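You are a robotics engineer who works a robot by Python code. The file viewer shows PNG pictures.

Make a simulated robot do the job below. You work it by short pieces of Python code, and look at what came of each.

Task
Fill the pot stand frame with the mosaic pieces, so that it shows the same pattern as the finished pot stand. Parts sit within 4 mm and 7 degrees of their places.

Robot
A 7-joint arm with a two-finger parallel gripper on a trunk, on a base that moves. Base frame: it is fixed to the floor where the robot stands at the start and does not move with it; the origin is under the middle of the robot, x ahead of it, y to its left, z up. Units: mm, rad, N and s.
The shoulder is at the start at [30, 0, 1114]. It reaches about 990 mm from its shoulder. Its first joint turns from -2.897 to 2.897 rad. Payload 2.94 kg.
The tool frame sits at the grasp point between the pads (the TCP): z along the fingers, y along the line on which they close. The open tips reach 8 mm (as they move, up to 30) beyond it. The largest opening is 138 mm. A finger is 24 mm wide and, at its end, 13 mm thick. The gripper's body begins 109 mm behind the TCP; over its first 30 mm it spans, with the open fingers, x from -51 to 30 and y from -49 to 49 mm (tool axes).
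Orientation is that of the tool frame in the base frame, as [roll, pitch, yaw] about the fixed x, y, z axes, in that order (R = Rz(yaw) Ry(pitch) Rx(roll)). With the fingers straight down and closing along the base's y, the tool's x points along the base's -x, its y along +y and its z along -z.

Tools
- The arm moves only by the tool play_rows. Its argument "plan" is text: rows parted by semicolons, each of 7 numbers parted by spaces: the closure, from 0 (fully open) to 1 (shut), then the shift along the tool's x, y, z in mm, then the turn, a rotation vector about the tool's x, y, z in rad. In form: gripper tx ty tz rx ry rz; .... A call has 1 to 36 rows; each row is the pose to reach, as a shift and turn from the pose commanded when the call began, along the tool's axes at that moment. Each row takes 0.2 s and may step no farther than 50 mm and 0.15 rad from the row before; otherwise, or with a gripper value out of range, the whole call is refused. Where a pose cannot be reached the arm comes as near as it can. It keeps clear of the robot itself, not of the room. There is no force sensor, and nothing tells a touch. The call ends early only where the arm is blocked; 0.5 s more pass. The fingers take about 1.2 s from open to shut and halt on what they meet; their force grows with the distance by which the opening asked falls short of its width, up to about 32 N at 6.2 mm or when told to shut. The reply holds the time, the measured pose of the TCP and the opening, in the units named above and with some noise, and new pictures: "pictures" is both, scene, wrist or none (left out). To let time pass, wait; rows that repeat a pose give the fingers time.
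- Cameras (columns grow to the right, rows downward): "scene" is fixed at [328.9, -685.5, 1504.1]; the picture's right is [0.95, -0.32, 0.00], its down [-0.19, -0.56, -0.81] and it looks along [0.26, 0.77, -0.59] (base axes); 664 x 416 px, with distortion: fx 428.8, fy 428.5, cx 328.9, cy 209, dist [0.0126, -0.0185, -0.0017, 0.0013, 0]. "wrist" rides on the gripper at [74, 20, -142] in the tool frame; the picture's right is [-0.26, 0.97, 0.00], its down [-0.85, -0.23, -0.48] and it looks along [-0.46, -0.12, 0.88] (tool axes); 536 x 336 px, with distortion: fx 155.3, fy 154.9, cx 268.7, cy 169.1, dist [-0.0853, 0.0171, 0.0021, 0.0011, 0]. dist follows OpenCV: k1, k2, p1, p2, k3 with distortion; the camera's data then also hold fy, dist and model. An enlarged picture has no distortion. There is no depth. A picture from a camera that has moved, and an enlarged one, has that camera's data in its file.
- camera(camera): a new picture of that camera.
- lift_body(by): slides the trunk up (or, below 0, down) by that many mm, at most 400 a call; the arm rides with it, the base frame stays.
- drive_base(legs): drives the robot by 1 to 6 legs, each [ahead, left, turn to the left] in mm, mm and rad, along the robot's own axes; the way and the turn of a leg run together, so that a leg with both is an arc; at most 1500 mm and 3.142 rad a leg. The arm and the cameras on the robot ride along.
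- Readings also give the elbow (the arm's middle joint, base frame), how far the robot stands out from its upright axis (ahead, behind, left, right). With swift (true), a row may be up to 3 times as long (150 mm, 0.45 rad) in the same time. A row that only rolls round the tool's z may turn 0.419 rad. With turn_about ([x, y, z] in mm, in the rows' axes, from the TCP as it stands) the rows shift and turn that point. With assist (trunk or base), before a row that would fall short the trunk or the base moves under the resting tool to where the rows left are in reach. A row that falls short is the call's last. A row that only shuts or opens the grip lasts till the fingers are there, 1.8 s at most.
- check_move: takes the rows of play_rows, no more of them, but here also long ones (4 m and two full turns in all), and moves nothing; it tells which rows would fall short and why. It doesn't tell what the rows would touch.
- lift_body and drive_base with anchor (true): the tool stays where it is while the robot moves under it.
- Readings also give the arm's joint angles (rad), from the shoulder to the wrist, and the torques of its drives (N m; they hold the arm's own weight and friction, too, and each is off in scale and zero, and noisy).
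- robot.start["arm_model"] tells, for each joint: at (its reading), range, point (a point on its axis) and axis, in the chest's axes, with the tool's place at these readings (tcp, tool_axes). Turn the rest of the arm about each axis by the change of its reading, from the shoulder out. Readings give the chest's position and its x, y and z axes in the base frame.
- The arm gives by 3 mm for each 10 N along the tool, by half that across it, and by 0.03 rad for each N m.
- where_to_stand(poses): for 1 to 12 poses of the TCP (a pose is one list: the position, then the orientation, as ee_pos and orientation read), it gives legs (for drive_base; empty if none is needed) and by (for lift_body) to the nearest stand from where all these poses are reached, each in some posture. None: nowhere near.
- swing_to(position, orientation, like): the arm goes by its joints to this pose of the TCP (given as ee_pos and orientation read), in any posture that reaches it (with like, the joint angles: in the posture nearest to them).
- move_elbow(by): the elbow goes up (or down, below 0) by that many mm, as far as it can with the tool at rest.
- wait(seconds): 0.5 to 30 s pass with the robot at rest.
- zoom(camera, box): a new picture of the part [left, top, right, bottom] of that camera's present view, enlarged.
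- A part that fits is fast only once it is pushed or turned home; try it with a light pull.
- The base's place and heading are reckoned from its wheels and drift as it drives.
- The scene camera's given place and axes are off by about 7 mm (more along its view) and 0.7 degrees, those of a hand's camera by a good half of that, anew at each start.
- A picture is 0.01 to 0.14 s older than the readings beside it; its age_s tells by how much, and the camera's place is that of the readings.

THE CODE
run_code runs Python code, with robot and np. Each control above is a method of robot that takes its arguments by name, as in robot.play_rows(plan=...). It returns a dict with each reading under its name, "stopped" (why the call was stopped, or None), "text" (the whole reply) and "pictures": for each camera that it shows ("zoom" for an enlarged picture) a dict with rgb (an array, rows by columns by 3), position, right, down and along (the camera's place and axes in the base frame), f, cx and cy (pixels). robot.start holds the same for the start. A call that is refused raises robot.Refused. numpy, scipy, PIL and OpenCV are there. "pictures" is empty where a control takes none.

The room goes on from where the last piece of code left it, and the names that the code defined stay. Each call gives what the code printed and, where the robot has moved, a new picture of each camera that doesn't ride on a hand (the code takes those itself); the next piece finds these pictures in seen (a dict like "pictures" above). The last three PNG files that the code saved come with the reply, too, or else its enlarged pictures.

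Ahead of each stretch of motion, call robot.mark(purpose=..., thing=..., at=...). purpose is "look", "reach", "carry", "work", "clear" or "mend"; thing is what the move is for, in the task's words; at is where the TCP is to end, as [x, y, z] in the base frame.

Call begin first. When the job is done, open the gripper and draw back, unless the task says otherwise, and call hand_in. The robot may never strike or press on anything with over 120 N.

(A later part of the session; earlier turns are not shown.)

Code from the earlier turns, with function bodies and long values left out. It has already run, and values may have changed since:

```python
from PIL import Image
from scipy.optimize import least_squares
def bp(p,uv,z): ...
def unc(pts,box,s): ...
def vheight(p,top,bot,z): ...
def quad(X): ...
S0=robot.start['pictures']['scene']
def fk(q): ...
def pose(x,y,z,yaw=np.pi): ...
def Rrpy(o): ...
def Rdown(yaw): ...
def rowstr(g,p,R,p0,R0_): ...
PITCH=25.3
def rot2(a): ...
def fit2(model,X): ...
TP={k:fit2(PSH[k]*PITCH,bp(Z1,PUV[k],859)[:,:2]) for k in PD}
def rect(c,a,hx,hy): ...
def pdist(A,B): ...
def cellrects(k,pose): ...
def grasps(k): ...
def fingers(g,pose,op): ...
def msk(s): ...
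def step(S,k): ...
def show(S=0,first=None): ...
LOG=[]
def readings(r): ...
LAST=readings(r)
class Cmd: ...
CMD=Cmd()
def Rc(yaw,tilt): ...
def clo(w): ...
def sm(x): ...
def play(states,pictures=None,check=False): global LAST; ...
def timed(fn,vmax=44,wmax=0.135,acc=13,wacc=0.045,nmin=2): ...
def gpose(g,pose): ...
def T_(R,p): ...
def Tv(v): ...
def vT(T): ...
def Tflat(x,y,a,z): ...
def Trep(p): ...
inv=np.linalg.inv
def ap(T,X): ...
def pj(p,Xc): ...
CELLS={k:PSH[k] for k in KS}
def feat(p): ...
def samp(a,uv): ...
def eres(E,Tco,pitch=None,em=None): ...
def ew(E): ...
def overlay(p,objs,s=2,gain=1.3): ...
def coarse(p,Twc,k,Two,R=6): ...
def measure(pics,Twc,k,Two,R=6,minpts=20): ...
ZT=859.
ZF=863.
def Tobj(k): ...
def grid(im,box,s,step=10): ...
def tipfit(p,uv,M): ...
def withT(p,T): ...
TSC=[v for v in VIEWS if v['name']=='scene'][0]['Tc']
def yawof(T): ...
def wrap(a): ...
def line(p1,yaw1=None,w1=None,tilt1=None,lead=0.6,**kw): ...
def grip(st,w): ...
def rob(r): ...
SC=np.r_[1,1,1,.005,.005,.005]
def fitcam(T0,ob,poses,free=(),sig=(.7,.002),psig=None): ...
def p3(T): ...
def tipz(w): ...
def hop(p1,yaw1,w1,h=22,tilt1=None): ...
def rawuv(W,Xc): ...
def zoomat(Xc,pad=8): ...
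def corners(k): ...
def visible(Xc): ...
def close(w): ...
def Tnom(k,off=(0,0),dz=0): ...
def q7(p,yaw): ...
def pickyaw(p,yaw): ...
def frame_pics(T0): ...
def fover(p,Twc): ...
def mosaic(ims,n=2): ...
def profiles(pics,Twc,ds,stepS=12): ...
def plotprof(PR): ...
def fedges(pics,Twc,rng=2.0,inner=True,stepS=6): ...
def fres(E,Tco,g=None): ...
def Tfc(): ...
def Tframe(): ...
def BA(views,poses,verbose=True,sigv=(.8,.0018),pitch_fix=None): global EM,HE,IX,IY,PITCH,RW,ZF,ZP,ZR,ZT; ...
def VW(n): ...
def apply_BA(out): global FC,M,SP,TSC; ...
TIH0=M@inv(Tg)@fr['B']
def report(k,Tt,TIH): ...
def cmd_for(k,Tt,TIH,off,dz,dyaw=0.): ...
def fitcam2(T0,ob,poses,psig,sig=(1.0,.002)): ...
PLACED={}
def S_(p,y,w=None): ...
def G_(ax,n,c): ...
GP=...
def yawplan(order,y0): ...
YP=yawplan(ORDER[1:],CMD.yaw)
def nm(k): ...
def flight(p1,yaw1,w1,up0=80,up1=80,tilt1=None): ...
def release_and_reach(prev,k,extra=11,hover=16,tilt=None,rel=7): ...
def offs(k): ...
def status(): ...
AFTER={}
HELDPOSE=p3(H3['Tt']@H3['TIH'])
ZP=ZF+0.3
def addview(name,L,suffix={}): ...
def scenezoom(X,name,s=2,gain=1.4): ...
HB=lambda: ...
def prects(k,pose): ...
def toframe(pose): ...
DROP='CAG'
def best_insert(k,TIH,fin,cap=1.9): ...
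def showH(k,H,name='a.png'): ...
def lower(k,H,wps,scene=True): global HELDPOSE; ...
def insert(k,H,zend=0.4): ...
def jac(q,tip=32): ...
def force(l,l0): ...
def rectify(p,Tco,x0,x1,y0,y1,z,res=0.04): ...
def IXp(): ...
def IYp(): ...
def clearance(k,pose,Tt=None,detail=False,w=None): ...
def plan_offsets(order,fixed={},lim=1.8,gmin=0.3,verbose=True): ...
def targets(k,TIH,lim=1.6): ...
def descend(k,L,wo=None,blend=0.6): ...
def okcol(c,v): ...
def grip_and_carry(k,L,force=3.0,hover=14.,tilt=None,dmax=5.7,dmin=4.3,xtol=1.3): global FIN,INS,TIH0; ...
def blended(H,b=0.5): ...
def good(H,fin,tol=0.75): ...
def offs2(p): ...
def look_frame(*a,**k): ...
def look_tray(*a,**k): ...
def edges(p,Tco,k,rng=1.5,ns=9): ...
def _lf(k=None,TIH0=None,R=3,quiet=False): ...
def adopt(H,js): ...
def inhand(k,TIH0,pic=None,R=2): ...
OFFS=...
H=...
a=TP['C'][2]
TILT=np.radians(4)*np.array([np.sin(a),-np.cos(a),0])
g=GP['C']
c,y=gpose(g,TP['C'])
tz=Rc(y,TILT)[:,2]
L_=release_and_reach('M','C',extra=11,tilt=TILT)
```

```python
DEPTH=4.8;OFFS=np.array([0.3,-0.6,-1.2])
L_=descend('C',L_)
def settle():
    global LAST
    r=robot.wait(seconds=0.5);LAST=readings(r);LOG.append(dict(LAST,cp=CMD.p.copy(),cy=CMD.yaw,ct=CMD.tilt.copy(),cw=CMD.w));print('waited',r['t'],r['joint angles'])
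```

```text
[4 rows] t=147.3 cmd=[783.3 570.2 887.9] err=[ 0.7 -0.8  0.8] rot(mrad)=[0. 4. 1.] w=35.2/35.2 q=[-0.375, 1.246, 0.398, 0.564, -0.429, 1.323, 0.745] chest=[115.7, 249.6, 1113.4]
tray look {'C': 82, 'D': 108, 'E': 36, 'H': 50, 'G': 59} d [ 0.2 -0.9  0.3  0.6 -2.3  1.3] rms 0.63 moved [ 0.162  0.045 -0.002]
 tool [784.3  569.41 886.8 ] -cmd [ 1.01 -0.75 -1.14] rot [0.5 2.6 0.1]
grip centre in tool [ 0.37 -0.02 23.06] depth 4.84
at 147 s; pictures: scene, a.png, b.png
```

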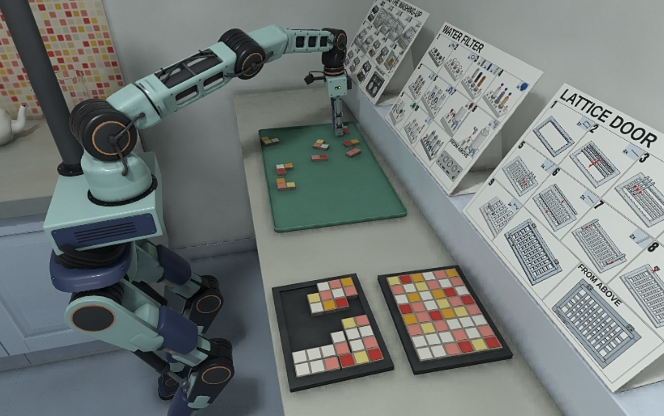

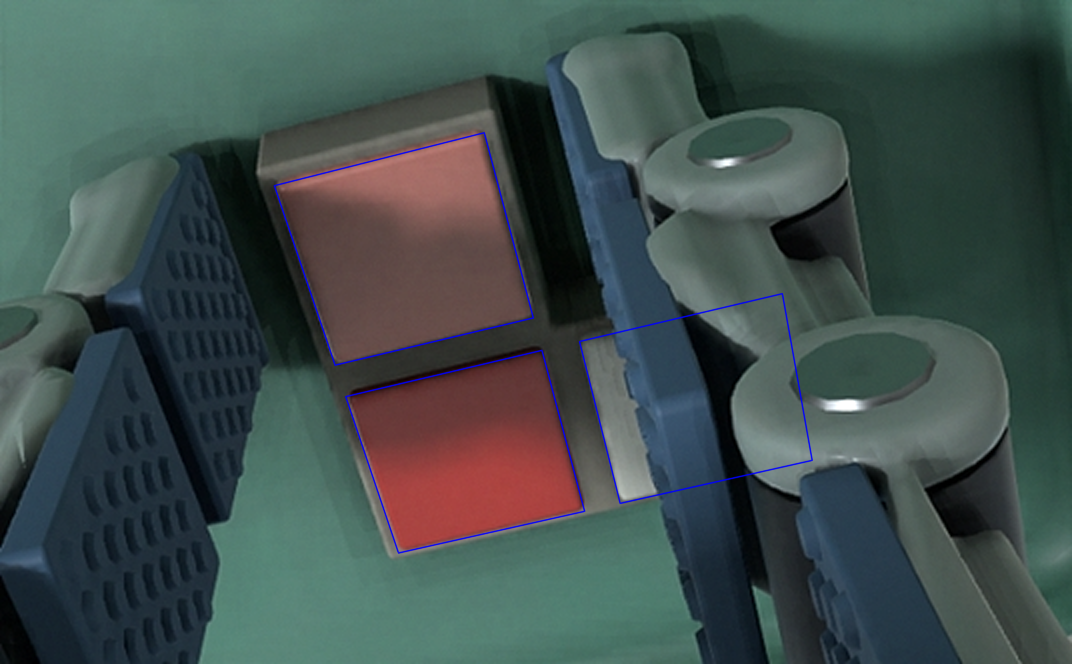

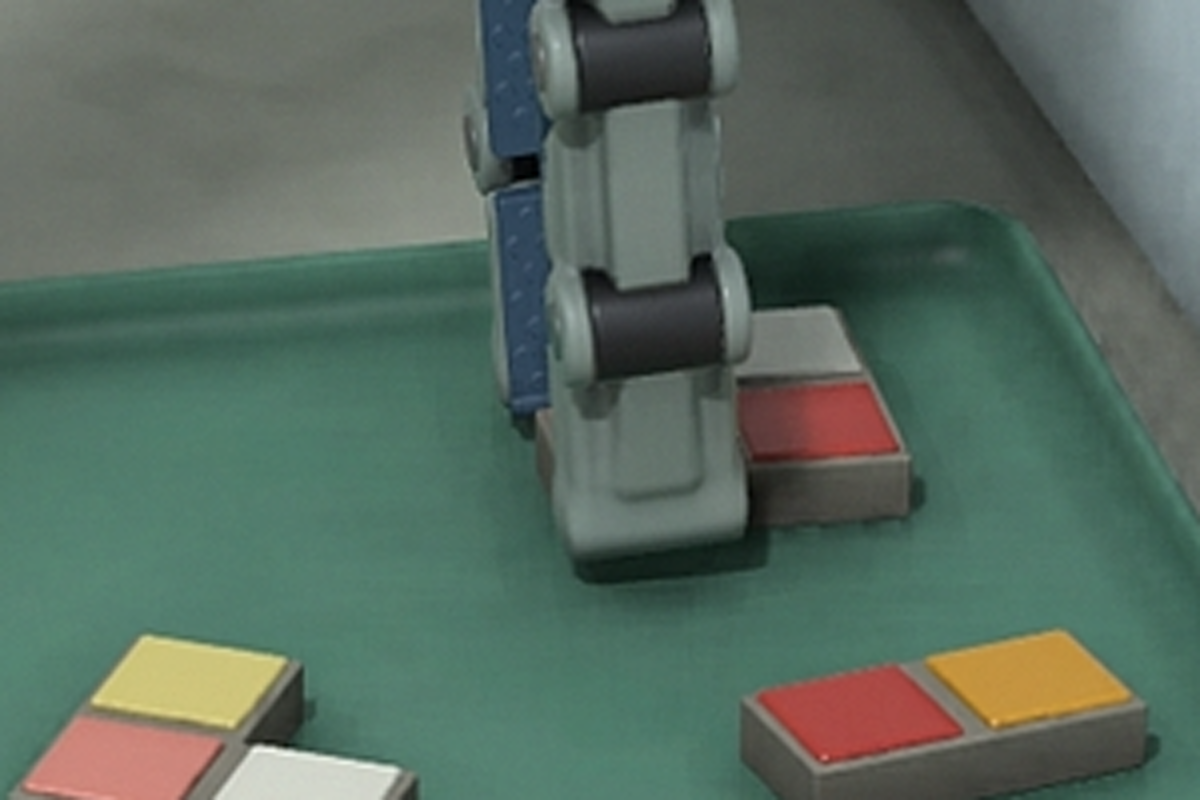

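```python
OFFS2=np.array([0.3,-0.8,-1.0])
H=grip_and_carry('C',L_,hover=15,tilt=True,force=3.5)
print(CMD.tilt)
```

```text
[1 rows] t=148.0 cmd=[783.3 570.2 887.9] err=[ 0.7 -1.   0.9] rot(mrad)=[0. 4. 1.] w=24.6/20.7 q=[-0.375, 1.246, 0.398, 0.564, -0.429, 1.325, 0.745] chest=[115.7, 249.6, 1113.4]
tray look {'C': 61, 'D': 108, 'E': 49, 'H': 50, 'G': 61} d [ 0.2 -1.1  0.4 -0.2 -2.7 -0. ] rms 0.6 moved [-0.144  0.074 -0.002]
 tool [784.35 569.2  886.75] -cmd [ 1.06 -0.95 -1.19] rot [-0.9  2.3  1.3]
gripped: centre [ 0.61  0.26 22.99] depth 4.91 width 24.6
x {'C': 0.97, 'D': 1.34, 'J': 1.34, 'H': 0.79, 'A': 1.59, 'G': 1.14}
y {'C': 1.62, 'E': 1.22, 'K': 1.8, 'A': 1.14, 'G': 1.8}
final [ 0.71 -0.  ] {'+x': 0.14, 'B': 1.57, 'I': 1.6, 'L': 1.38, 'M': 1.53} insert [-0.14 -0.7 ] {'+x': 0.99, 'B': 2.27, 'I': 0.98, 'L': 1.37, 'M': 0.84}
[24 rows] t=153.3 cmd=[ 529.2 -178.8  907.1] err=[-1.1  0.2  0.9] rot(mrad)=[-4.  4. -1.] w=24.6/20.7 q=[1.14, 0.754, 0.417, 1.506, -0.311, 0.897, -0.562] chest=[116.4, 248.6, 1113.5]
frame look {'#': 98, 'S': 512, 'B': 68, 'I': 82, 'L': 108, 'N': 71, 'O': 72, 'P': 86, 'F': 108, 'Q': 108, 'R': 72, 'M': 30} d [ 0.1 -0.2 -0.   0.   0.5 -0.7] rms 0.35 moved {}
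 tool [ 529.56 -179.29  905.79] -cmd [ 0.4  -0.47 -1.35] rot [-1.9  5.3 -1.6]
in hand 52 change [-0.08 -0.17 -0.   -0.04 -1.89 10.34] rms 0.44 yaw -0.7 c [ 0.69  0.09 22.99]
piece vs place [-0.33 -0.42 14.87] rot mrad [-2.3  3.2  8.7]
[-0.00668397 -0.06731219 -0.00004598]
at 153 s; pictures: scene, a.png
```

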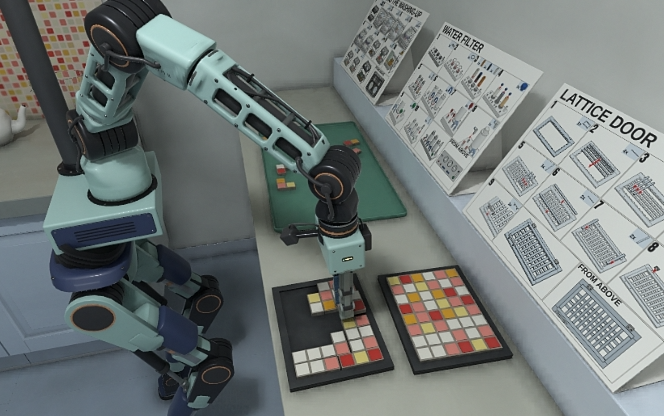

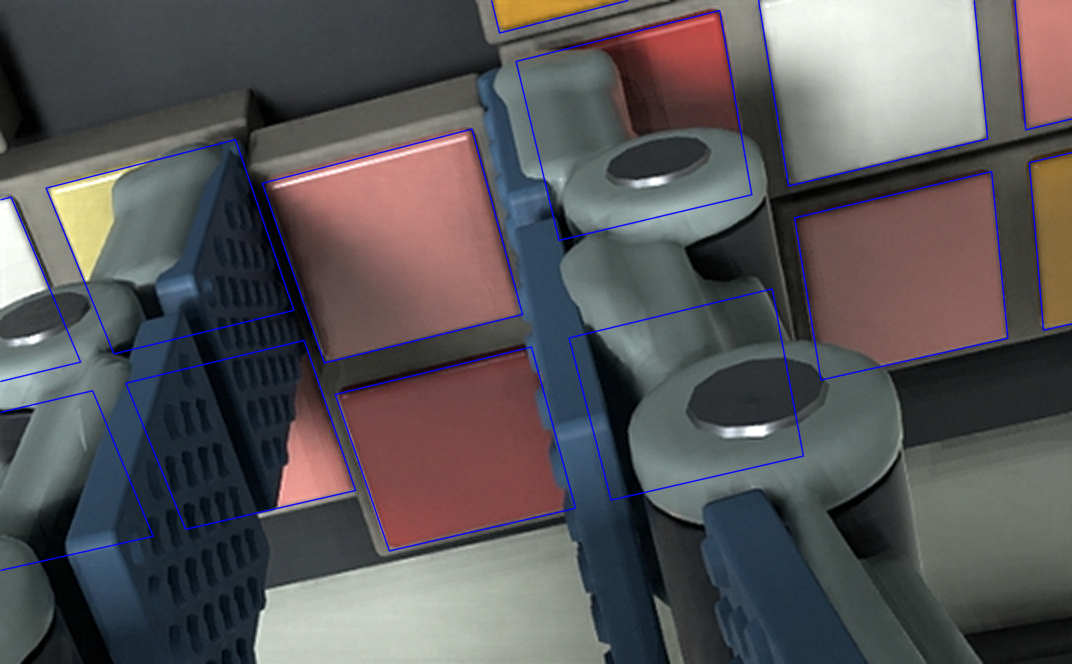

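```python
adopt(H,'PRQF')
H=lower('C',H,[((0.8,-0.1),13),((1.2,0.0),11.5)],scene=False)
settle()
def relook(k):
    global HELDPOSE
    H=look_frame(k,TIH0);HELDPOSE=p3(H['Tt']@H['TIH'])
    print('now',(H['d']-[0,0,ZP-ZF]).round(2),'gaps',clearance(k,HELDPOSE,None if k in DROP else H['Tt'],True),'torque',LAST['joint torques'][:4]);showH(k,H);return H
H=relook('C')
```

```text
[2 rows] t=154.0 cmd=[ 530.7 -178.3  904.1] err=[-1.6 -0.3 -0.2] rot(mrad)=[ 4.  0. -2.] w=24.6/20.7 q=[1.141, 0.761, 0.417, 1.506, -0.305, 0.895, -0.559] chest=[116.4, 248.6, 1113.5]
frame look {'#': 100, 'S': 480, 'B': 64, 'I': 78, 'L': 108, 'N': 72, 'O': 72, 'P': 88, 'F': 108, 'Q': 108, 'R': 72, 'M': 38} d [ 0.3 -0.3 -0.4  2.9 -0.8  0.4] rms 0.36 moved {}
 tool [ 529.88 -178.15  902.57] -cmd [-0.79  0.2  -1.5 ] rot [ 5.7  2.3 -2.1]
in hand 52 change [-0.08 -0.17  0.   -0.25 -1.81 10.68] rms 0.5 yaw -1.0 c [ 0.69  0.09 22.98]
piece vs place [ 0.01  0.75 11.77] rot mrad [ 5.8  0.9 -0.1]
asked [1.2 0. ] 11.5 got [ 0.01  0.75 11.46] gaps {'+x': 0.84, 'B': 0.82, 'I': 0.85, 'L': 0.67, 'M': 2.29} torque [-0.2, -17.95, 2.87, -6.36]
waited 154.5 [1.14, 0.761, 0.417, 1.506, -0.305, 0.895, -0.559]
frame look {'#': 98, 'S': 476, 'B': 66, 'I': 77, 'L': 108, 'N': 72, 'O': 72, 'P': 88, 'F': 108, 'Q': 108, 'R': 72, 'M': 38} d [ 0.2 -0.3 -0.4  3.1 -0.8  0.4] rms 0.38 moved {}
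 tool [ 529.8  -178.22  902.48] -cmd [-0.86  0.13 -1.59] rot [ 5.7  2.6 -1.8]
in hand 56 change [-0.08 -0.16 -0.   -0.08 -1.92 10.46] rms 0.42 yaw -0.8 c [ 0.69  0.1  22.99]
piece vs place [-0.06  0.69 11.67] rot mrad [ 5.9  1.2 -0. ]
now [-0.06  0.69 11.37] gaps {'+x': 0.91, 'B': 0.88, 'I': 0.91, 'L': 0.6, 'M': 2.23} torque [0.14, -18.06, 3.13, -6.65]
at 155 s; pictures: scene, a.png
```

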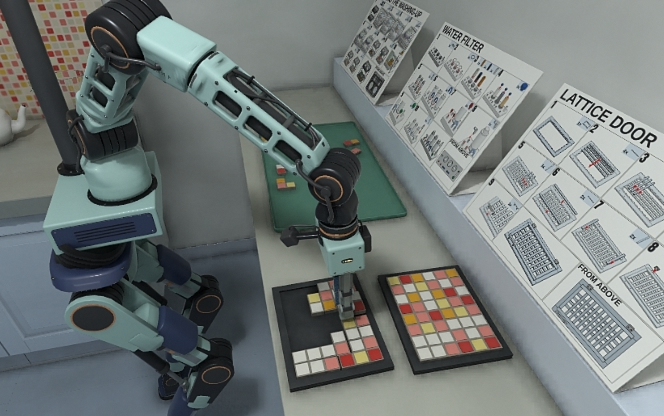

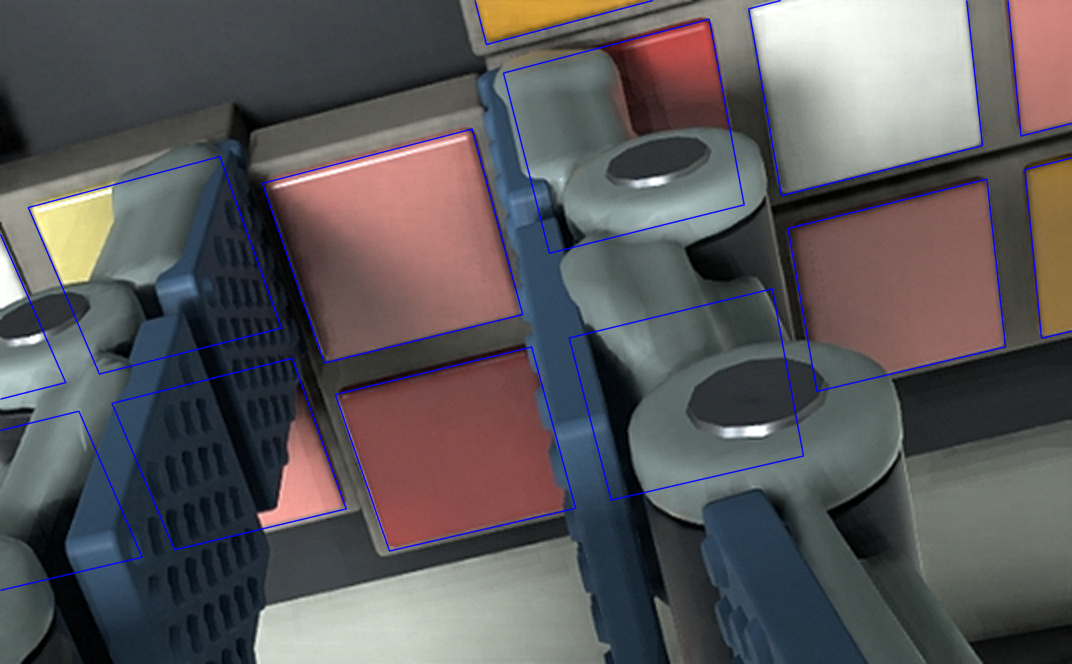

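```python
H=lower('C',H,[((0.45,0.05),10.2),((0.4,-0.05),8.3),((0.1,-0.1),7.0)],scene=True)
```

```text
[3 rows] t=155.4 cmd=[ 530.8 -179.2  899.7] err=[-1.2 -1.  -1.8] rot(mrad)=[ 4.  0. -2.] w=24.6/20.7 q=[1.136, 0.773, 0.414, 1.501, -0.309, 0.888, -0.559] chest=[116.4, 248.6, 1113.5]
frame look {'#': 98, 'S': 412, 'B': 67, 'I': 76, 'L': 108, 'N': 69, 'O': 72, 'P': 88, 'F': 108, 'Q': 108, 'R': 72, 'M': 42} d [ 0.1  0.1 -0.7  0.4 -0.2  0.3] rms 0.36 moved {}
 tool [ 531.37 -179.19  897.16] -cmd [ 0.61 -0.03 -2.54] rot [ 5.1  2.7 -1.5]
in hand 55 change [-0.06 -0.16 -0.   -0.34 -1.41 10.51] rms 0.44 yaw -0.8 c [ 0.67  0.1  22.99]
piece vs place [ 1.59 -0.14  6.33] rot mrad [5.1 1.7 0.4]
asked [ 0.1 -0.1] 7.0 got [ 1.59 -0.14  6.03] gaps {'+x': -0.75, 'B': 1.7, 'I': 1.74, 'L': 2.25, 'M': 1.4} torque [0.43, -18.19, 3.24, -6.31]
at 155 s; pictures: scene, a.png, b.png
```

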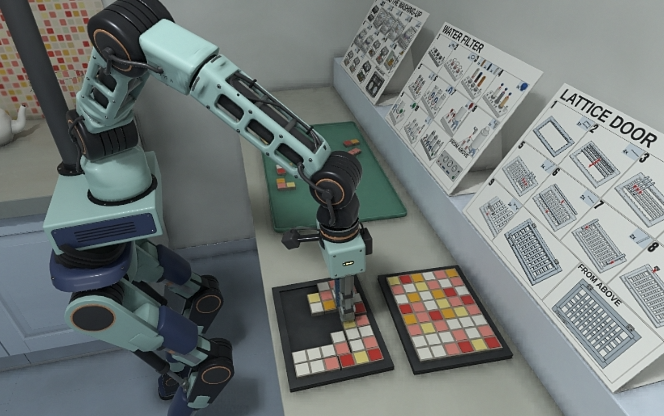

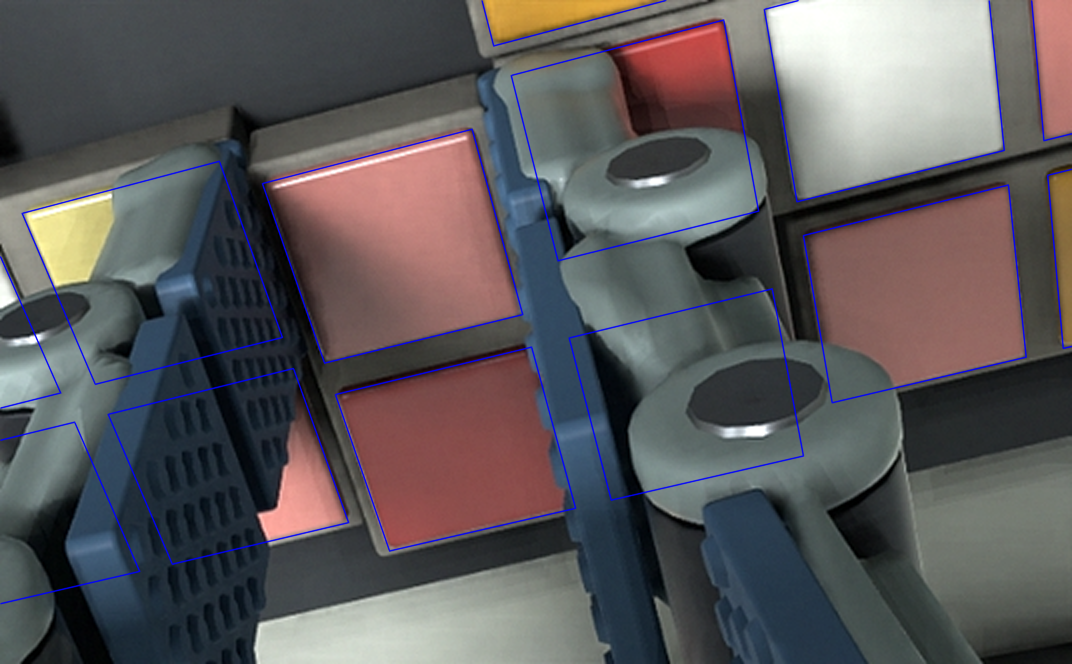

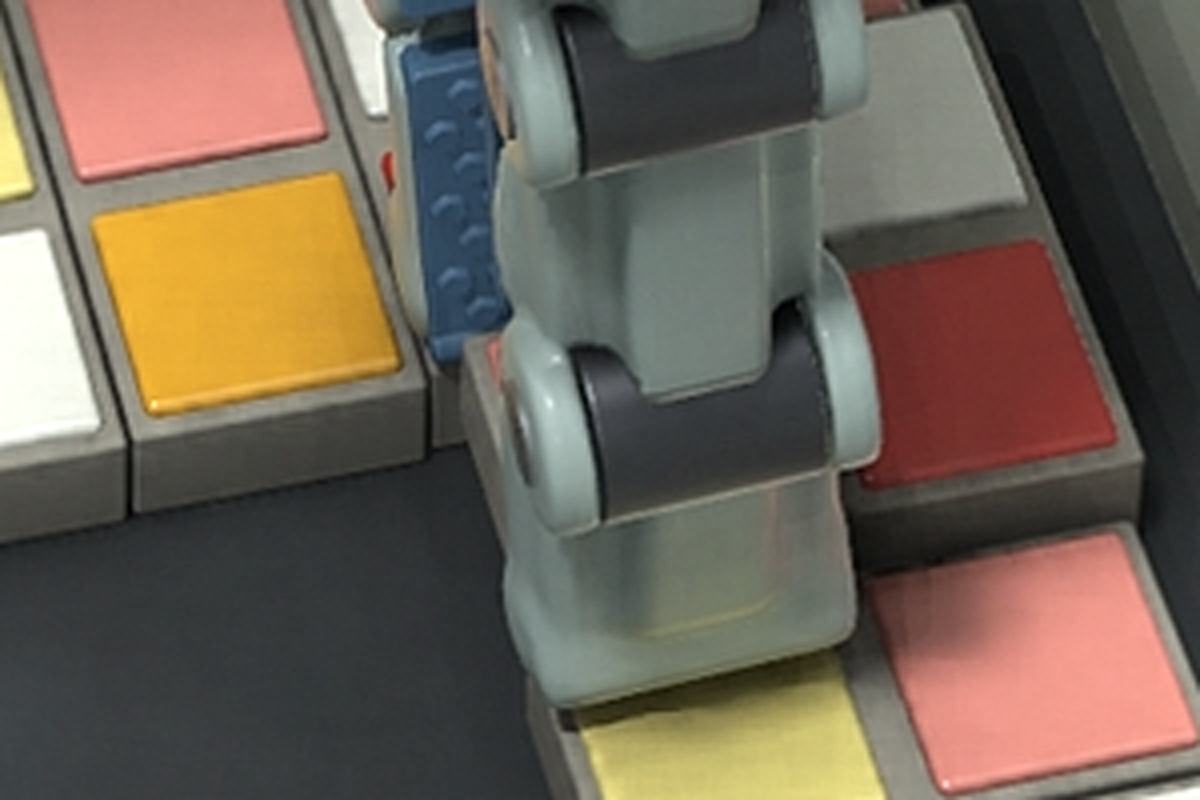

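```python
H=lower('C',H,[((0.0,-0.1),6.15)],scene=False)
```

```text
[1 rows] t=156.0 cmd=[ 529.2 -179.   899.8] err=[0.4 0.2 0.9] rot(mrad)=[ 2.  0. -1.] w=24.6/20.7 q=[1.138, 0.77, 0.414, 1.504, -0.307, 0.887, -0.559] chest=[116.3, 248.6, 1113.5]
frame look {'#': 100, 'S': 418, 'B': 66, 'I': 73, 'L': 108, 'N': 72, 'O': 72, 'P': 87, 'F': 108, 'Q': 108, 'R': 72, 'M': 37} d [ 0.6  0.5  0.4 -0.3 -2.5  0.3] rms 0.36 moved {}
 tool [ 530.19 -179.08  898.16] -cmd [ 1.02 -0.12 -1.66] rot [ 4.8  1.7 -1.4]
in hand 58 change [-0.07 -0.15 -0.01 -0.13 -1.74 10.31] rms 0.5 yaw -0.6 c [ 0.69  0.11 22.99]
piece vs place [ 0.43 -0.15  7.35] rot mrad [ 5.1  0.4 -0.1]
asked [ 0.  -0.1] 6.15 got [ 0.43 -0.15  7.05] gaps {'+x': 0.42, 'B': 1.72, 'I': 1.55, 'L': 1.09, 'M': 1.38} torque [0.01, -17.85, 3.23, -6.56]
at 156 s; pictures: scene, a.png
```

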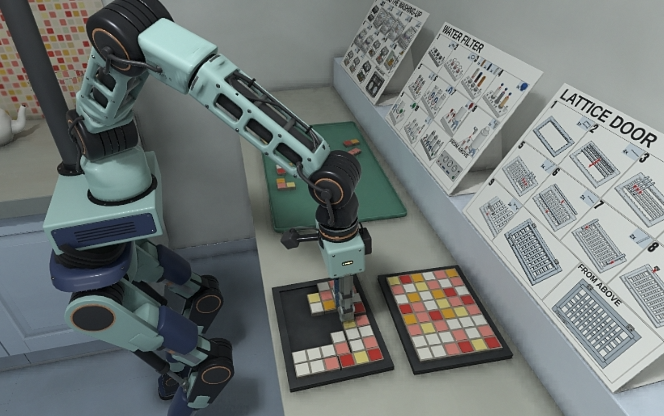

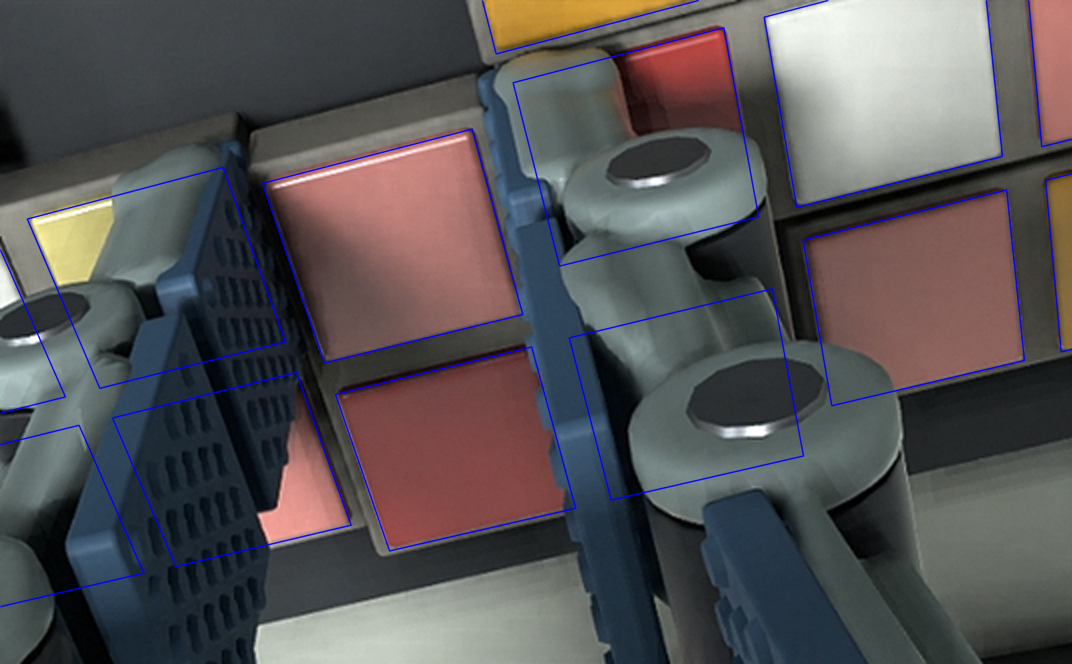

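```python
H=lower('C',H,[((-0.2,-0.1),6.2)],scene=False)
```

```text
[1 rows] t=156.4 cmd=[ 528.6 -178.9  899. ] err=[1.3 0.5 0. ] rot(mrad)=[ 4.  0. -1.] w=24.6/20.7 q=[1.14, 0.768, 0.414, 1.508, -0.307, 0.885, -0.56] chest=[116.4, 248.6, 1113.5]
frame look {'#': 103, 'S': 406, 'B': 64, 'I': 72, 'L': 108, 'N': 68, 'O': 72, 'P': 87, 'F': 108, 'Q': 108, 'R': 72, 'M': 36} d [-0.2  0.2  0.1  0.8 -1.4  1.9] rms 0.36 moved {}
 tool [ 529.46 -178.77  897.79] -cmd [ 0.91  0.09 -1.18] rot [ 5.   2.4 -1.4]
in hand 53 change [-0.07 -0.18  0.    0.01 -1.27 10.59] rms 0.43 yaw -0.9 c [ 0.68  0.08 22.99]
piece vs place [-0.34  0.08  6.97] rot mrad [5.4 1.5 0.3]
asked [-0.2 -0.1] 6.2 got [-0.34  0.08  6.67] gaps {'+x': 1.19, 'B': 1.48, 'I': 0.76, 'L': 0.6, 'M': 1.63} torque [0.32, -18.43, 3.15, -6.28]
at 156 s; pictures: scene, a.png
```

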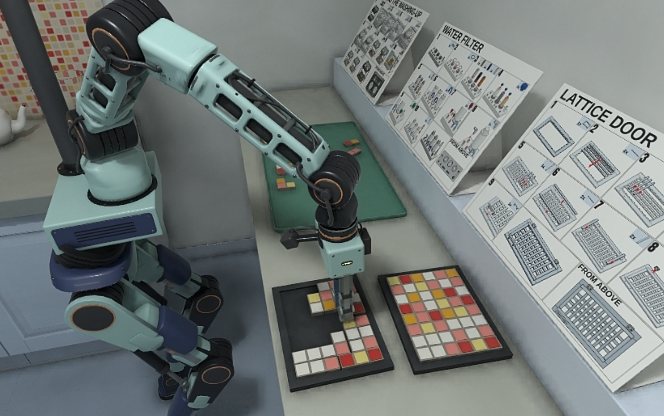

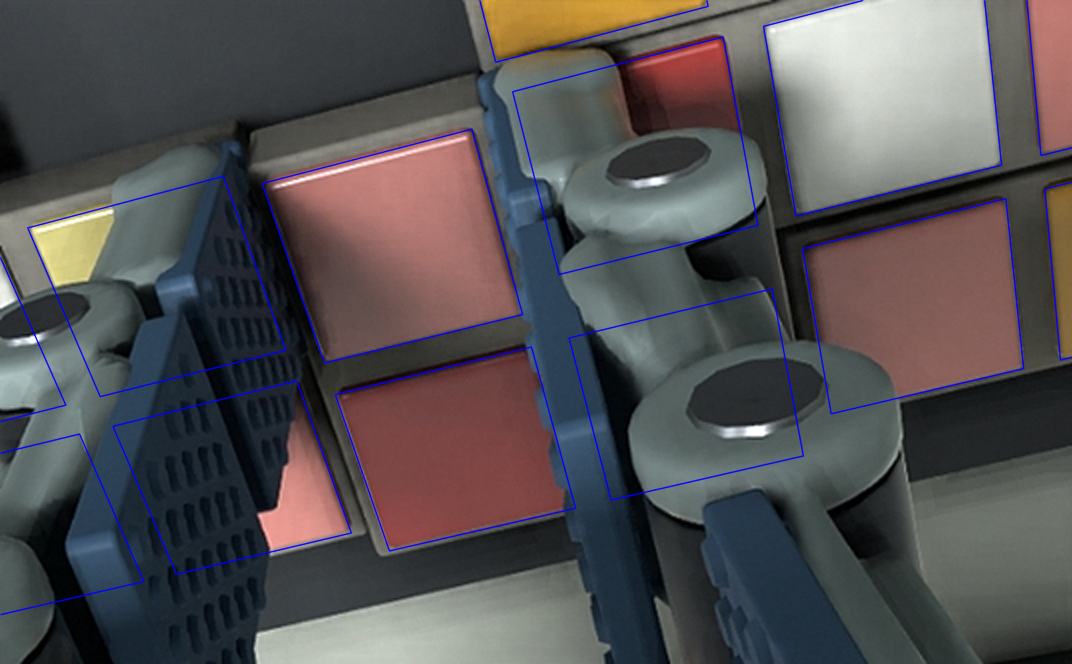

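```python
def seat(k,A):
    E=A['ob'][k];Tb=A['fr'][k];c=T_(np.eye(3),np.r_[CELLS[k].mean(0)*PITCH,0])
    s=least_squares(lambda v:np.r_[rob(eres(E,inv(A['T'])@Tb@c@Tv(v*SC)@inv(c))*ew(E)),v[3:5]*0.005/0.05],np.zeros(6))
    return (s.x*SC*[1,1,1,1e3,1e3,1e3]).round(2)
def release(k,rel=7):
    robot.mark(purpose='clear',thing=nm(k),at=CMD.p.tolist())
    close(GP[k]['w']+rel);PLACED[k]=HELDPOSE
    A=look_frame();AFTER[k]=A
    if k in A['fr']:
        PLACED[k]=p3(A['fr'][k]);print('released',k,'shift',((PLACED[k]-HELDPOSE)*[1,1,1e3]).round(2),'seat',seat(k,A))
    status()
    Image.fromarray(overlay(A['PP'][k],[(j,inv(A['T'])@A['fr'][j]) for j in A['fr'] if j!='#'],2,1.4)).save('a.png')
    scenezoom(A['Tt'][:3,3]-[0,0,25],'b.png');return A
A_=release('C')
```

```text
[1 rows] t=157.1 cmd=[ 528.6 -178.9  899. ] err=[1.3 0.4 0.1] rot(mrad)=[ 4.  0. -1.] w=31.0/31.2 q=[1.14, 0.768, 0.414, 1.508, -0.307, 0.887, -0.56] chest=[116.4, 248.6, 1113.5]
frame look {'#': 101, 'S': 443, 'B': 56, 'I': 72, 'L': 108, 'N': 62, 'O': 72, 'P': 86, 'F': 108, 'Q': 108, 'R': 72, 'M': 35, 'C': 67} d [-0.3  0.2 -0.   0.5 -1.6  1.9] rms 0.36 moved {'C': [-0.37, -0.34, -13.21]}
 tool [ 529.38 -178.88  897.96] -cmd [ 0.82 -0.02 -1.02] rot [ 4.9  2.4 -1.6]
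released C shift [ -0.46  -0.11 -13.21] seat [ 0.2  -0.04 -0.4  -5.03 -9.14 -0.02]
placed {'B': [-0.21, 0.58, -0.05], 'I': [-0.09, 0.62, -0.09], 'L': [0.39, -0.31, -0.07], 'N': [0.35, -0.54, 0.1], 'O': [0.83, -0.58, -0.41], 'P': [-0.64, -0.01, 0.0], 'F': [-0.58, 0.0, -0.66], 'Q': [0.95, -0.58, 0.08], 'R': [-1.28, -1.11, 0.59], 'M': [0.71, -0.67, 0.26], 'C': [-0.69, -0.29, -0.74]}
at 157 s; pictures: scene, a.png, b.png
```

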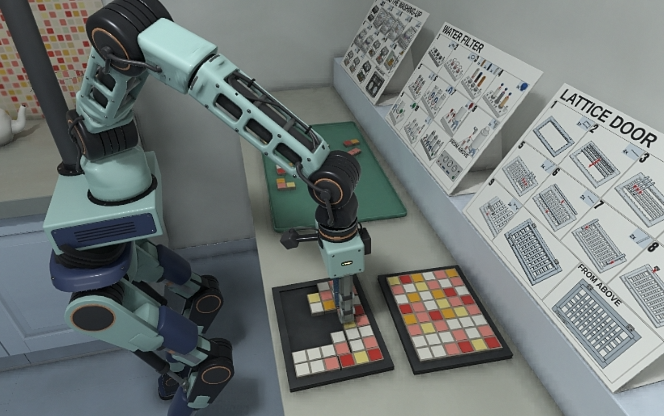

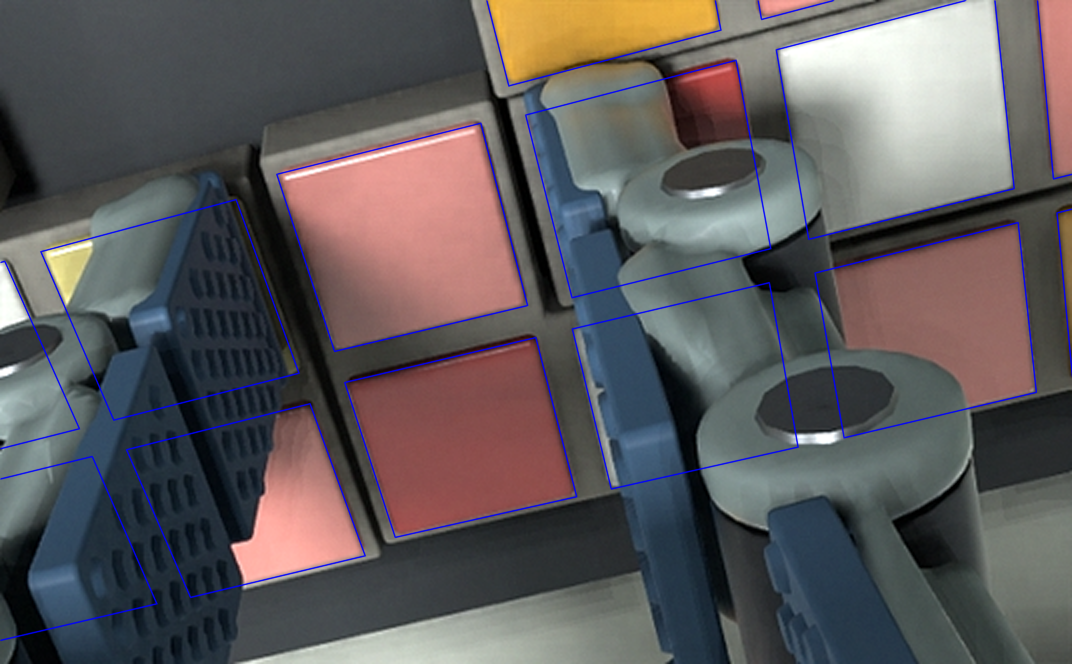

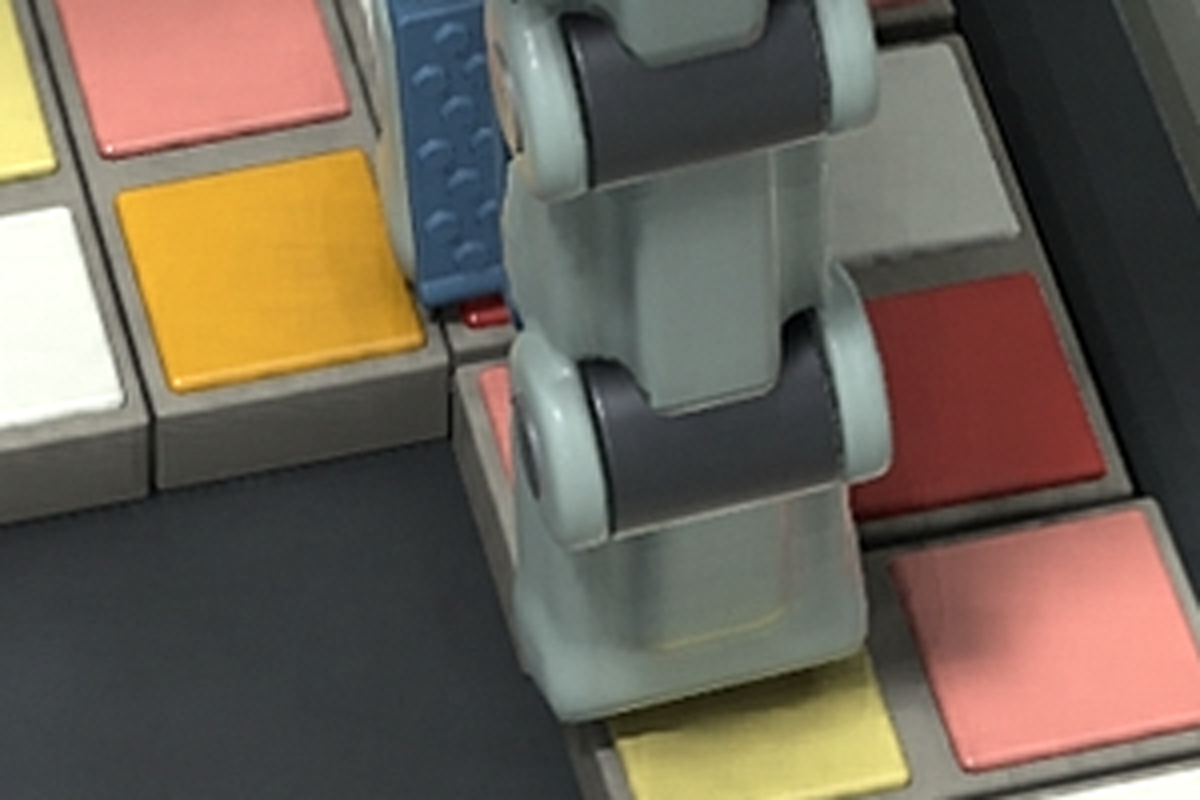

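```python
DEPTH=4.9;OFFS=np.array([0.5,-0.7,-1.2])
L_=release_and_reach(None,'E',extra=12)
L_=descend('E',L_)
```

```text
[22 rows] t=161.9 cmd=[784.8 479.4 909.1] err=[ 0.9 -0.7  1.6] rot(mrad)=[-3. -2. -5.] w=36.2/36.2 q=[-0.169, 1.122, 0.485, 0.784, -0.452, 1.311, 0.442] chest=[116.4, 248.6, 1113.1]
tray look {'E': 72, 'D': 108, 'H': 45, 'G': 56} d [-0.7  0.4  0.1  0.3 -1.7 -1.2] rms 0.29 moved [-0.289  0.706  0.008]
 tool [785.38 478.16 908.24] -cmd [ 0.57 -1.21 -0.87] rot [-2.7 -1.2 -4.1]
grip centre in tool [[ 0.31  1.34 44.47]]
[4 rows] t=163.1 cmd=[784.5 480.3 887.8] err=[2.4 0.8 0.9] rot(mrad)=[-3. -0. -0.] w=36.2/36.2 q=[-0.173, 1.152, 0.48, 0.787, -0.457, 1.279, 0.429] chest=[116.4, 248.5, 1113.1]
tray look {'E': 63, 'D': 108, 'H': 36, 'G': 62} d [ 0.8 -1.   0.8 -0.4 -1.6 -1.2] rms 0.42 moved [ 0.194 -0.158  0.001]
 tool [786.69 479.29 887.  ] -cmd [ 2.22 -1.05 -0.83] rot [-1.9 -1.4 -1.2]
grip centre in tool [ 1.5   0.09 23.23] depth 4.67
at 163 s; pictures: scene, a.png, b.png
```

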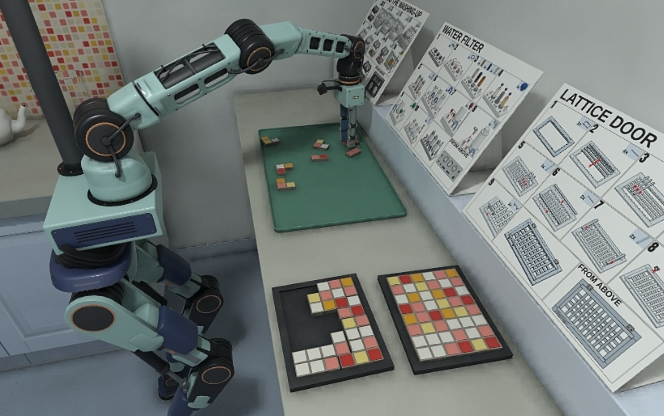

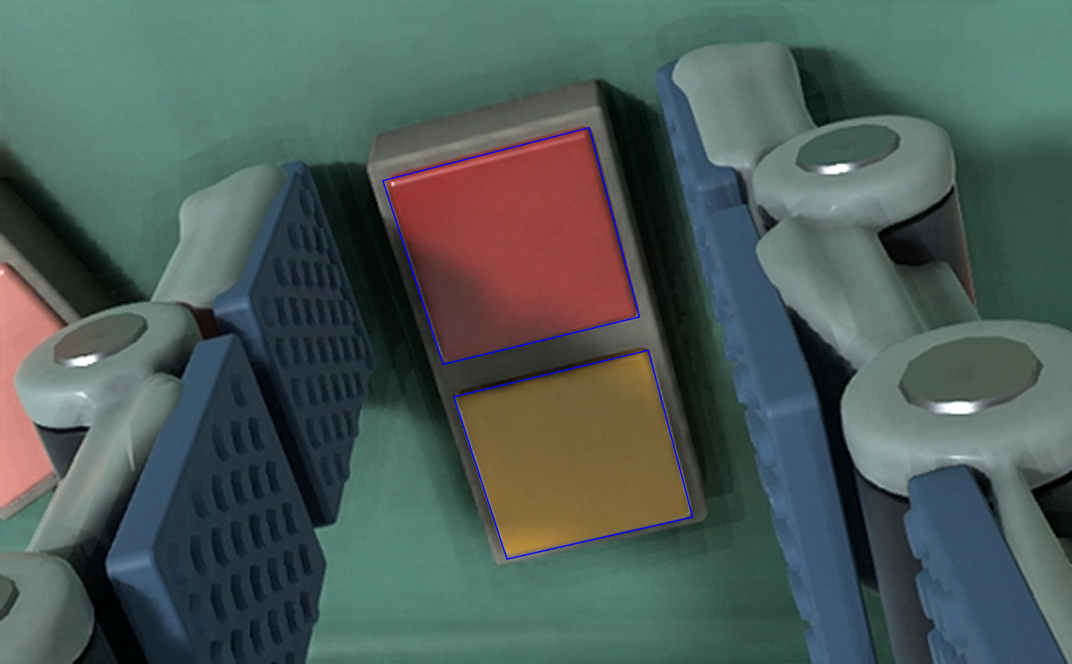

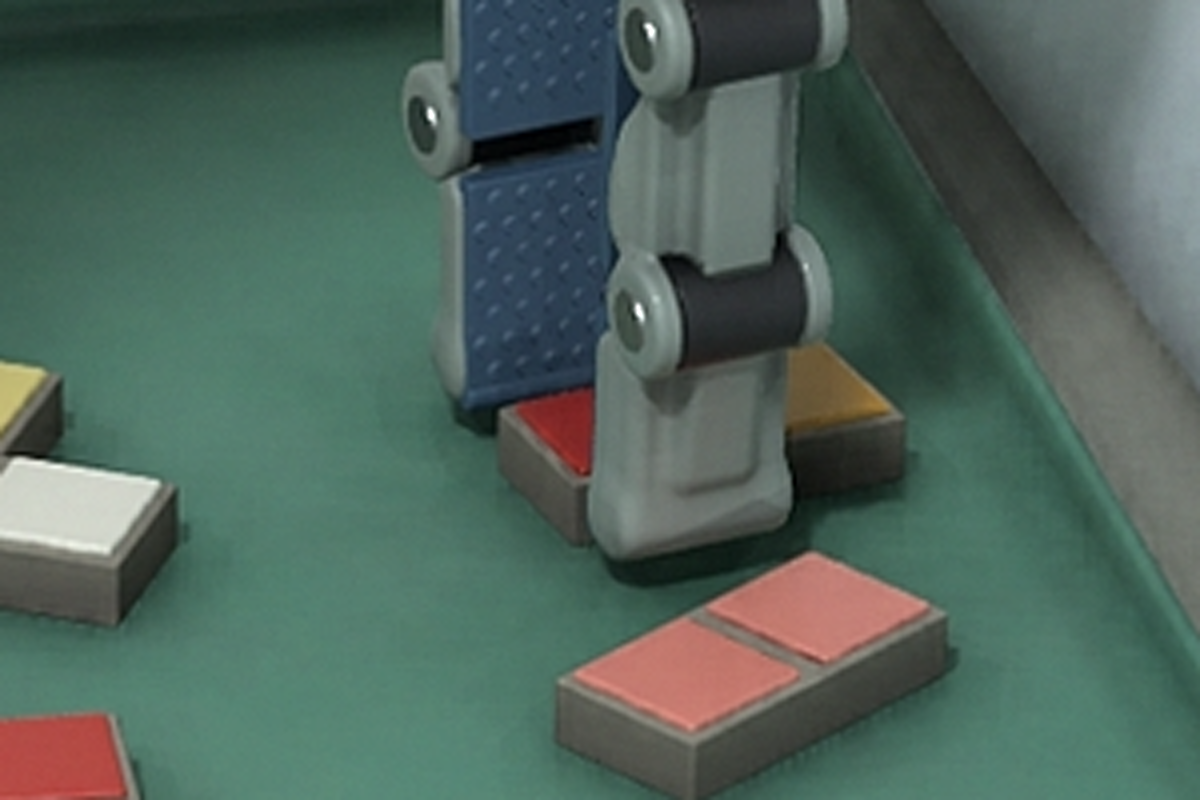

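```python
OFFS2=np.array([0.6,-0.6,-1.2])
H=grip_and_carry('E',L_,hover=14.5)
if H: H=lower('E',blended(H),[((-1.6,1.3),12.5),((-1.6,1.3),9),((-1.5,0.7),6.7),((-1.3,0.2),5.7)],scene=False)
```

```text
[1 rows] t=163.6 cmd=[783.6 480.3 887.8] err=[-1.4  0.3  1.1] rot(mrad)=[-3. -0. -0.] w=28.8/29.2 q=[-0.171, 1.145, 0.478, 0.803, -0.457, 1.271, 0.435] chest=[116.3, 248.6, 1113.1]
[1 rows] t=164.3 cmd=[783.6 480.3 887.8] err=[-1.2  0.2  1.2] rot(mrad)=[-3. -0. -0.] w=25.0/21.2 q=[-0.171, 1.145, 0.478, 0.803, -0.457, 1.271, 0.436] chest=[116.3, 248.6, 1113.1]
tray look {'E': 58, 'D': 108, 'H': 39, 'G': 67} d [ 0.1 -0.8  0.9  0.4 -2.3 -1. ] rms 0.46 moved [-0.026  0.747 -0.003]
 tool [784.6  479.88 887.23] -cmd [ 1.03 -0.43 -0.6 ] rot [-2.3 -2.  -1.2]
gripped: centre [-0.56  0.08 23.47] depth 4.43 width 25.0
x {'D': 1.34, 'J': 1.34, 'H': 0.74, 'A': 0.95, 'G': 1.09}
y {'E': 1.22, 'K': 1.73, 'A': 1.06, 'G': 1.8}
final [0.83 0.05] {'+y': 0.8, 'L': 0.57, 'O': 1.55} insert [-1.33 -0.37] {'+y': 1.22, 'L': 2.74, 'O': 1.13}
[21 rows] t=168.8 cmd=[459.5 -96.4 907.3] err=[1.9 0.  0.9] rot(mrad)=[2. 2. 3.] w=25.0/21.2 q=[1.138, 0.534, 0.387, 1.887, -0.278, 0.775, -0.518] chest=[116.5, 248.5, 1113.7]
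frame look {'#': 42, 'B': 70, 'I': 84, 'L': 44, 'N': 76, 'O': 22, 'P': 108, 'F': 108, 'Q': 108, 'R': 67, 'M': 43, 'C': 47} d [-0.6  0.6  1.  -0.3 -0.2 -2.1] rms 0.62 moved {}
 tool [461.86 -95.87 906.51] -cmd [ 2.38  0.57 -0.81] rot [3.9 1.5 2.2]
in hand 36 change [-0.02 -0.04  0.   -0.01  0.13  4.34] rms 0.54 yaw 0.3 c [-0.54  0.04 23.47]
piece vs place [ 0.23  1.16 15.14] rot mrad [6.1 3.7 6.6]
[4 rows] t=169.8 cmd=[458.8 -96.6 898.4] err=[1.9 1.1 0.9] rot(mrad)=[ 2.  1. -0.] w=25.0/21.2 q=[1.134, 0.55, 0.377, 1.892, -0.284, 0.754, -0.51] chest=[116.4, 248.5, 1113.7]
frame look {'#': 43, 'B': 61, 'I': 90, 'L': 48, 'N': 64, 'O': 20, 'P': 108, 'F': 108, 'Q': 108, 'R': 69, 'M': 33, 'C': 52} d [-0.3  1.1  0.2 -0.4  0.2 -1.1] rms 0.59 moved {'M': [-0.19, -0.26, 0.37]}
 tool [460.2  -96.92 897.86] -cmd [ 1.44 -0.34 -0.52] rot [3.4 0.9 0.4]
in hand 38 change [-0.01 -0.03 -0.    0.12  0.22  4.27] rms 0.52 yaw 0.4 c [-0.55  0.04 23.47]
piece vs place [-1.3  -0.17  6.49] rot mrad [ 5.9  3.2 -1.9]
asked [-1.3  0.2] 5.7 got [-1.3  -0.17  6.18] gaps {'+y': 0.97, 'L': 2.71, 'O': 1.33} torque [0.02, -14.36, 1.95, -5.89]
at 170 s; pictures: scene, a.png
```

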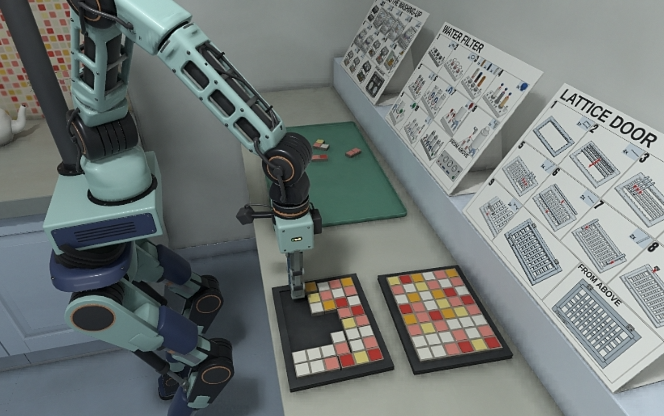

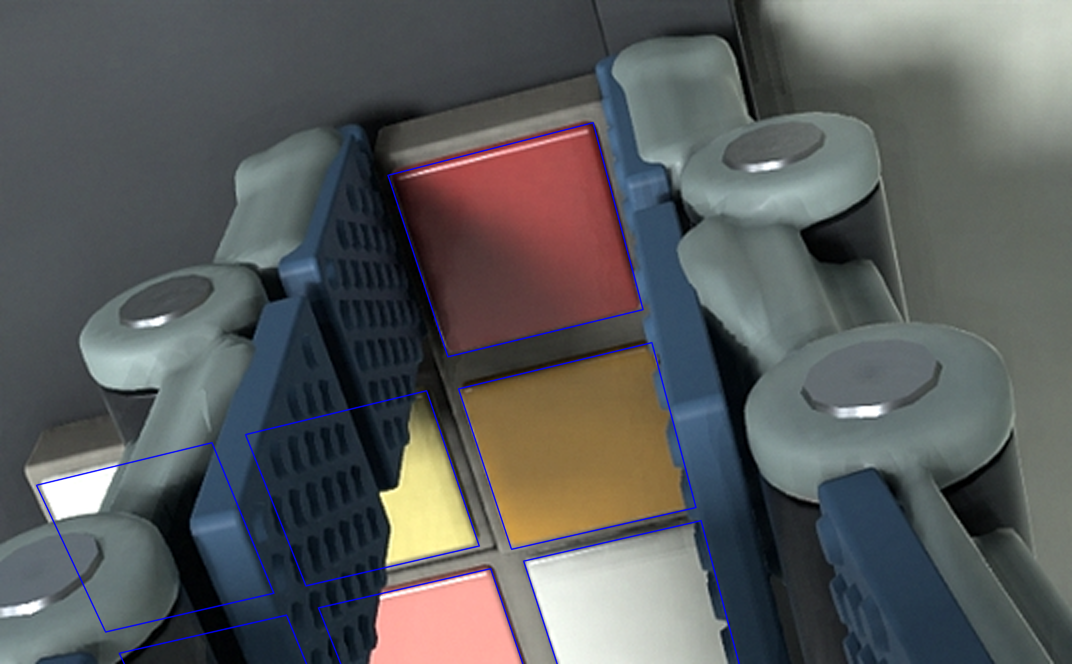

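```python
H=lower('E',H,[((-1.3,-0.4),4.4),((-1.0,-0.35),2.5),((-0.5,-0.1),1.4)],scene=False)
if H['d'][2]<3: H=lower('E',H,[((0.9,0.45),0.5)],scene=False)
```

```text
[3 rows] t=170.9 cmd=[459.6 -96.6 893.6] err=[-0.2 -1.1  1.1] rot(mrad)=[ 2.  1. -2.] w=25.0/21.2 q=[1.129, 0.56, 0.372, 1.89, -0.29, 0.745, -0.506] chest=[116.4, 248.6, 1113.7]
frame look {'#': 43, 'B': 59, 'I': 92, 'L': 56, 'N': 62, 'O': 21, 'P': 108, 'F': 108, 'Q': 108, 'R': 69, 'M': 31, 'C': 52} d [-0.1 -0.8  0.3 -0.2  1.   0.2] rms 0.61 moved {'O': [0.1, -0.33, 7.07]}
 tool [460.86 -97.96 892.44] -cmd [ 1.3  -1.35 -1.16] rot [ 3.8  1.4 -1.2]
in hand 40 change [-0.01 -0.03 -0.01  0.17  0.42  4.29] rms 0.62 yaw 0.4 c [-0.55  0.05 23.48]
piece vs place [-0.56 -1.13  1.05] rot mrad [ 6.3  3.9 -1.6]
asked [-0.5 -0.1] 1.4 got [-0.56 -1.13  0.75] gaps {'+y': 1.94, 'L': 1.97, 'O': 0.37} torque [0.38, -14.92, 2.19, -5.46]
[1 rows] t=171.3 cmd=[461.2 -95.2 893.3] err=[ 0.6 -0.9  1.8] rot(mrad)=[ 0.  1. -4.] w=25.0/21.2 q=[1.124, 0.56, 0.37, 1.892, -0.29, 0.744, -0.501] chest=[116.5, 248.6, 1113.7]
frame look {'#': 44, 'B': 62, 'I': 91, 'L': 62, 'N': 64, 'O': 19, 'P': 108, 'F': 108, 'Q': 108, 'R': 69, 'M': 37, 'C': 51} d [-0.8 -0.3 -0.5  0.1  2.2  0.7] rms 0.61 moved {'O': [0.11, -0.25, 4.74]}
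 tool [462.27 -96.49 892.67] -cmd [ 1.12 -1.3  -0.68] rot [ 3.3  1.7 -3.5]
in hand 39 change [ 0.02 -0.05 -0.01 -0.05  1.16  4.52] rms 0.62 yaw 0.2 c [-0.57  0.03 23.48]
piece vs place [0.73 0.42 1.26] rot mrad [ 5.5  4.9 -2.1]
asked [0.9  0.45] 0.5 got [0.73 0.42 0.96] gaps {'+y': 0.38, 'L': 0.68, 'O': 1.92, 'fO': 3.85} torque [-0.35, -14.8, 2.1, -5.18]
at 171 s; pictures: scene, a.png
```

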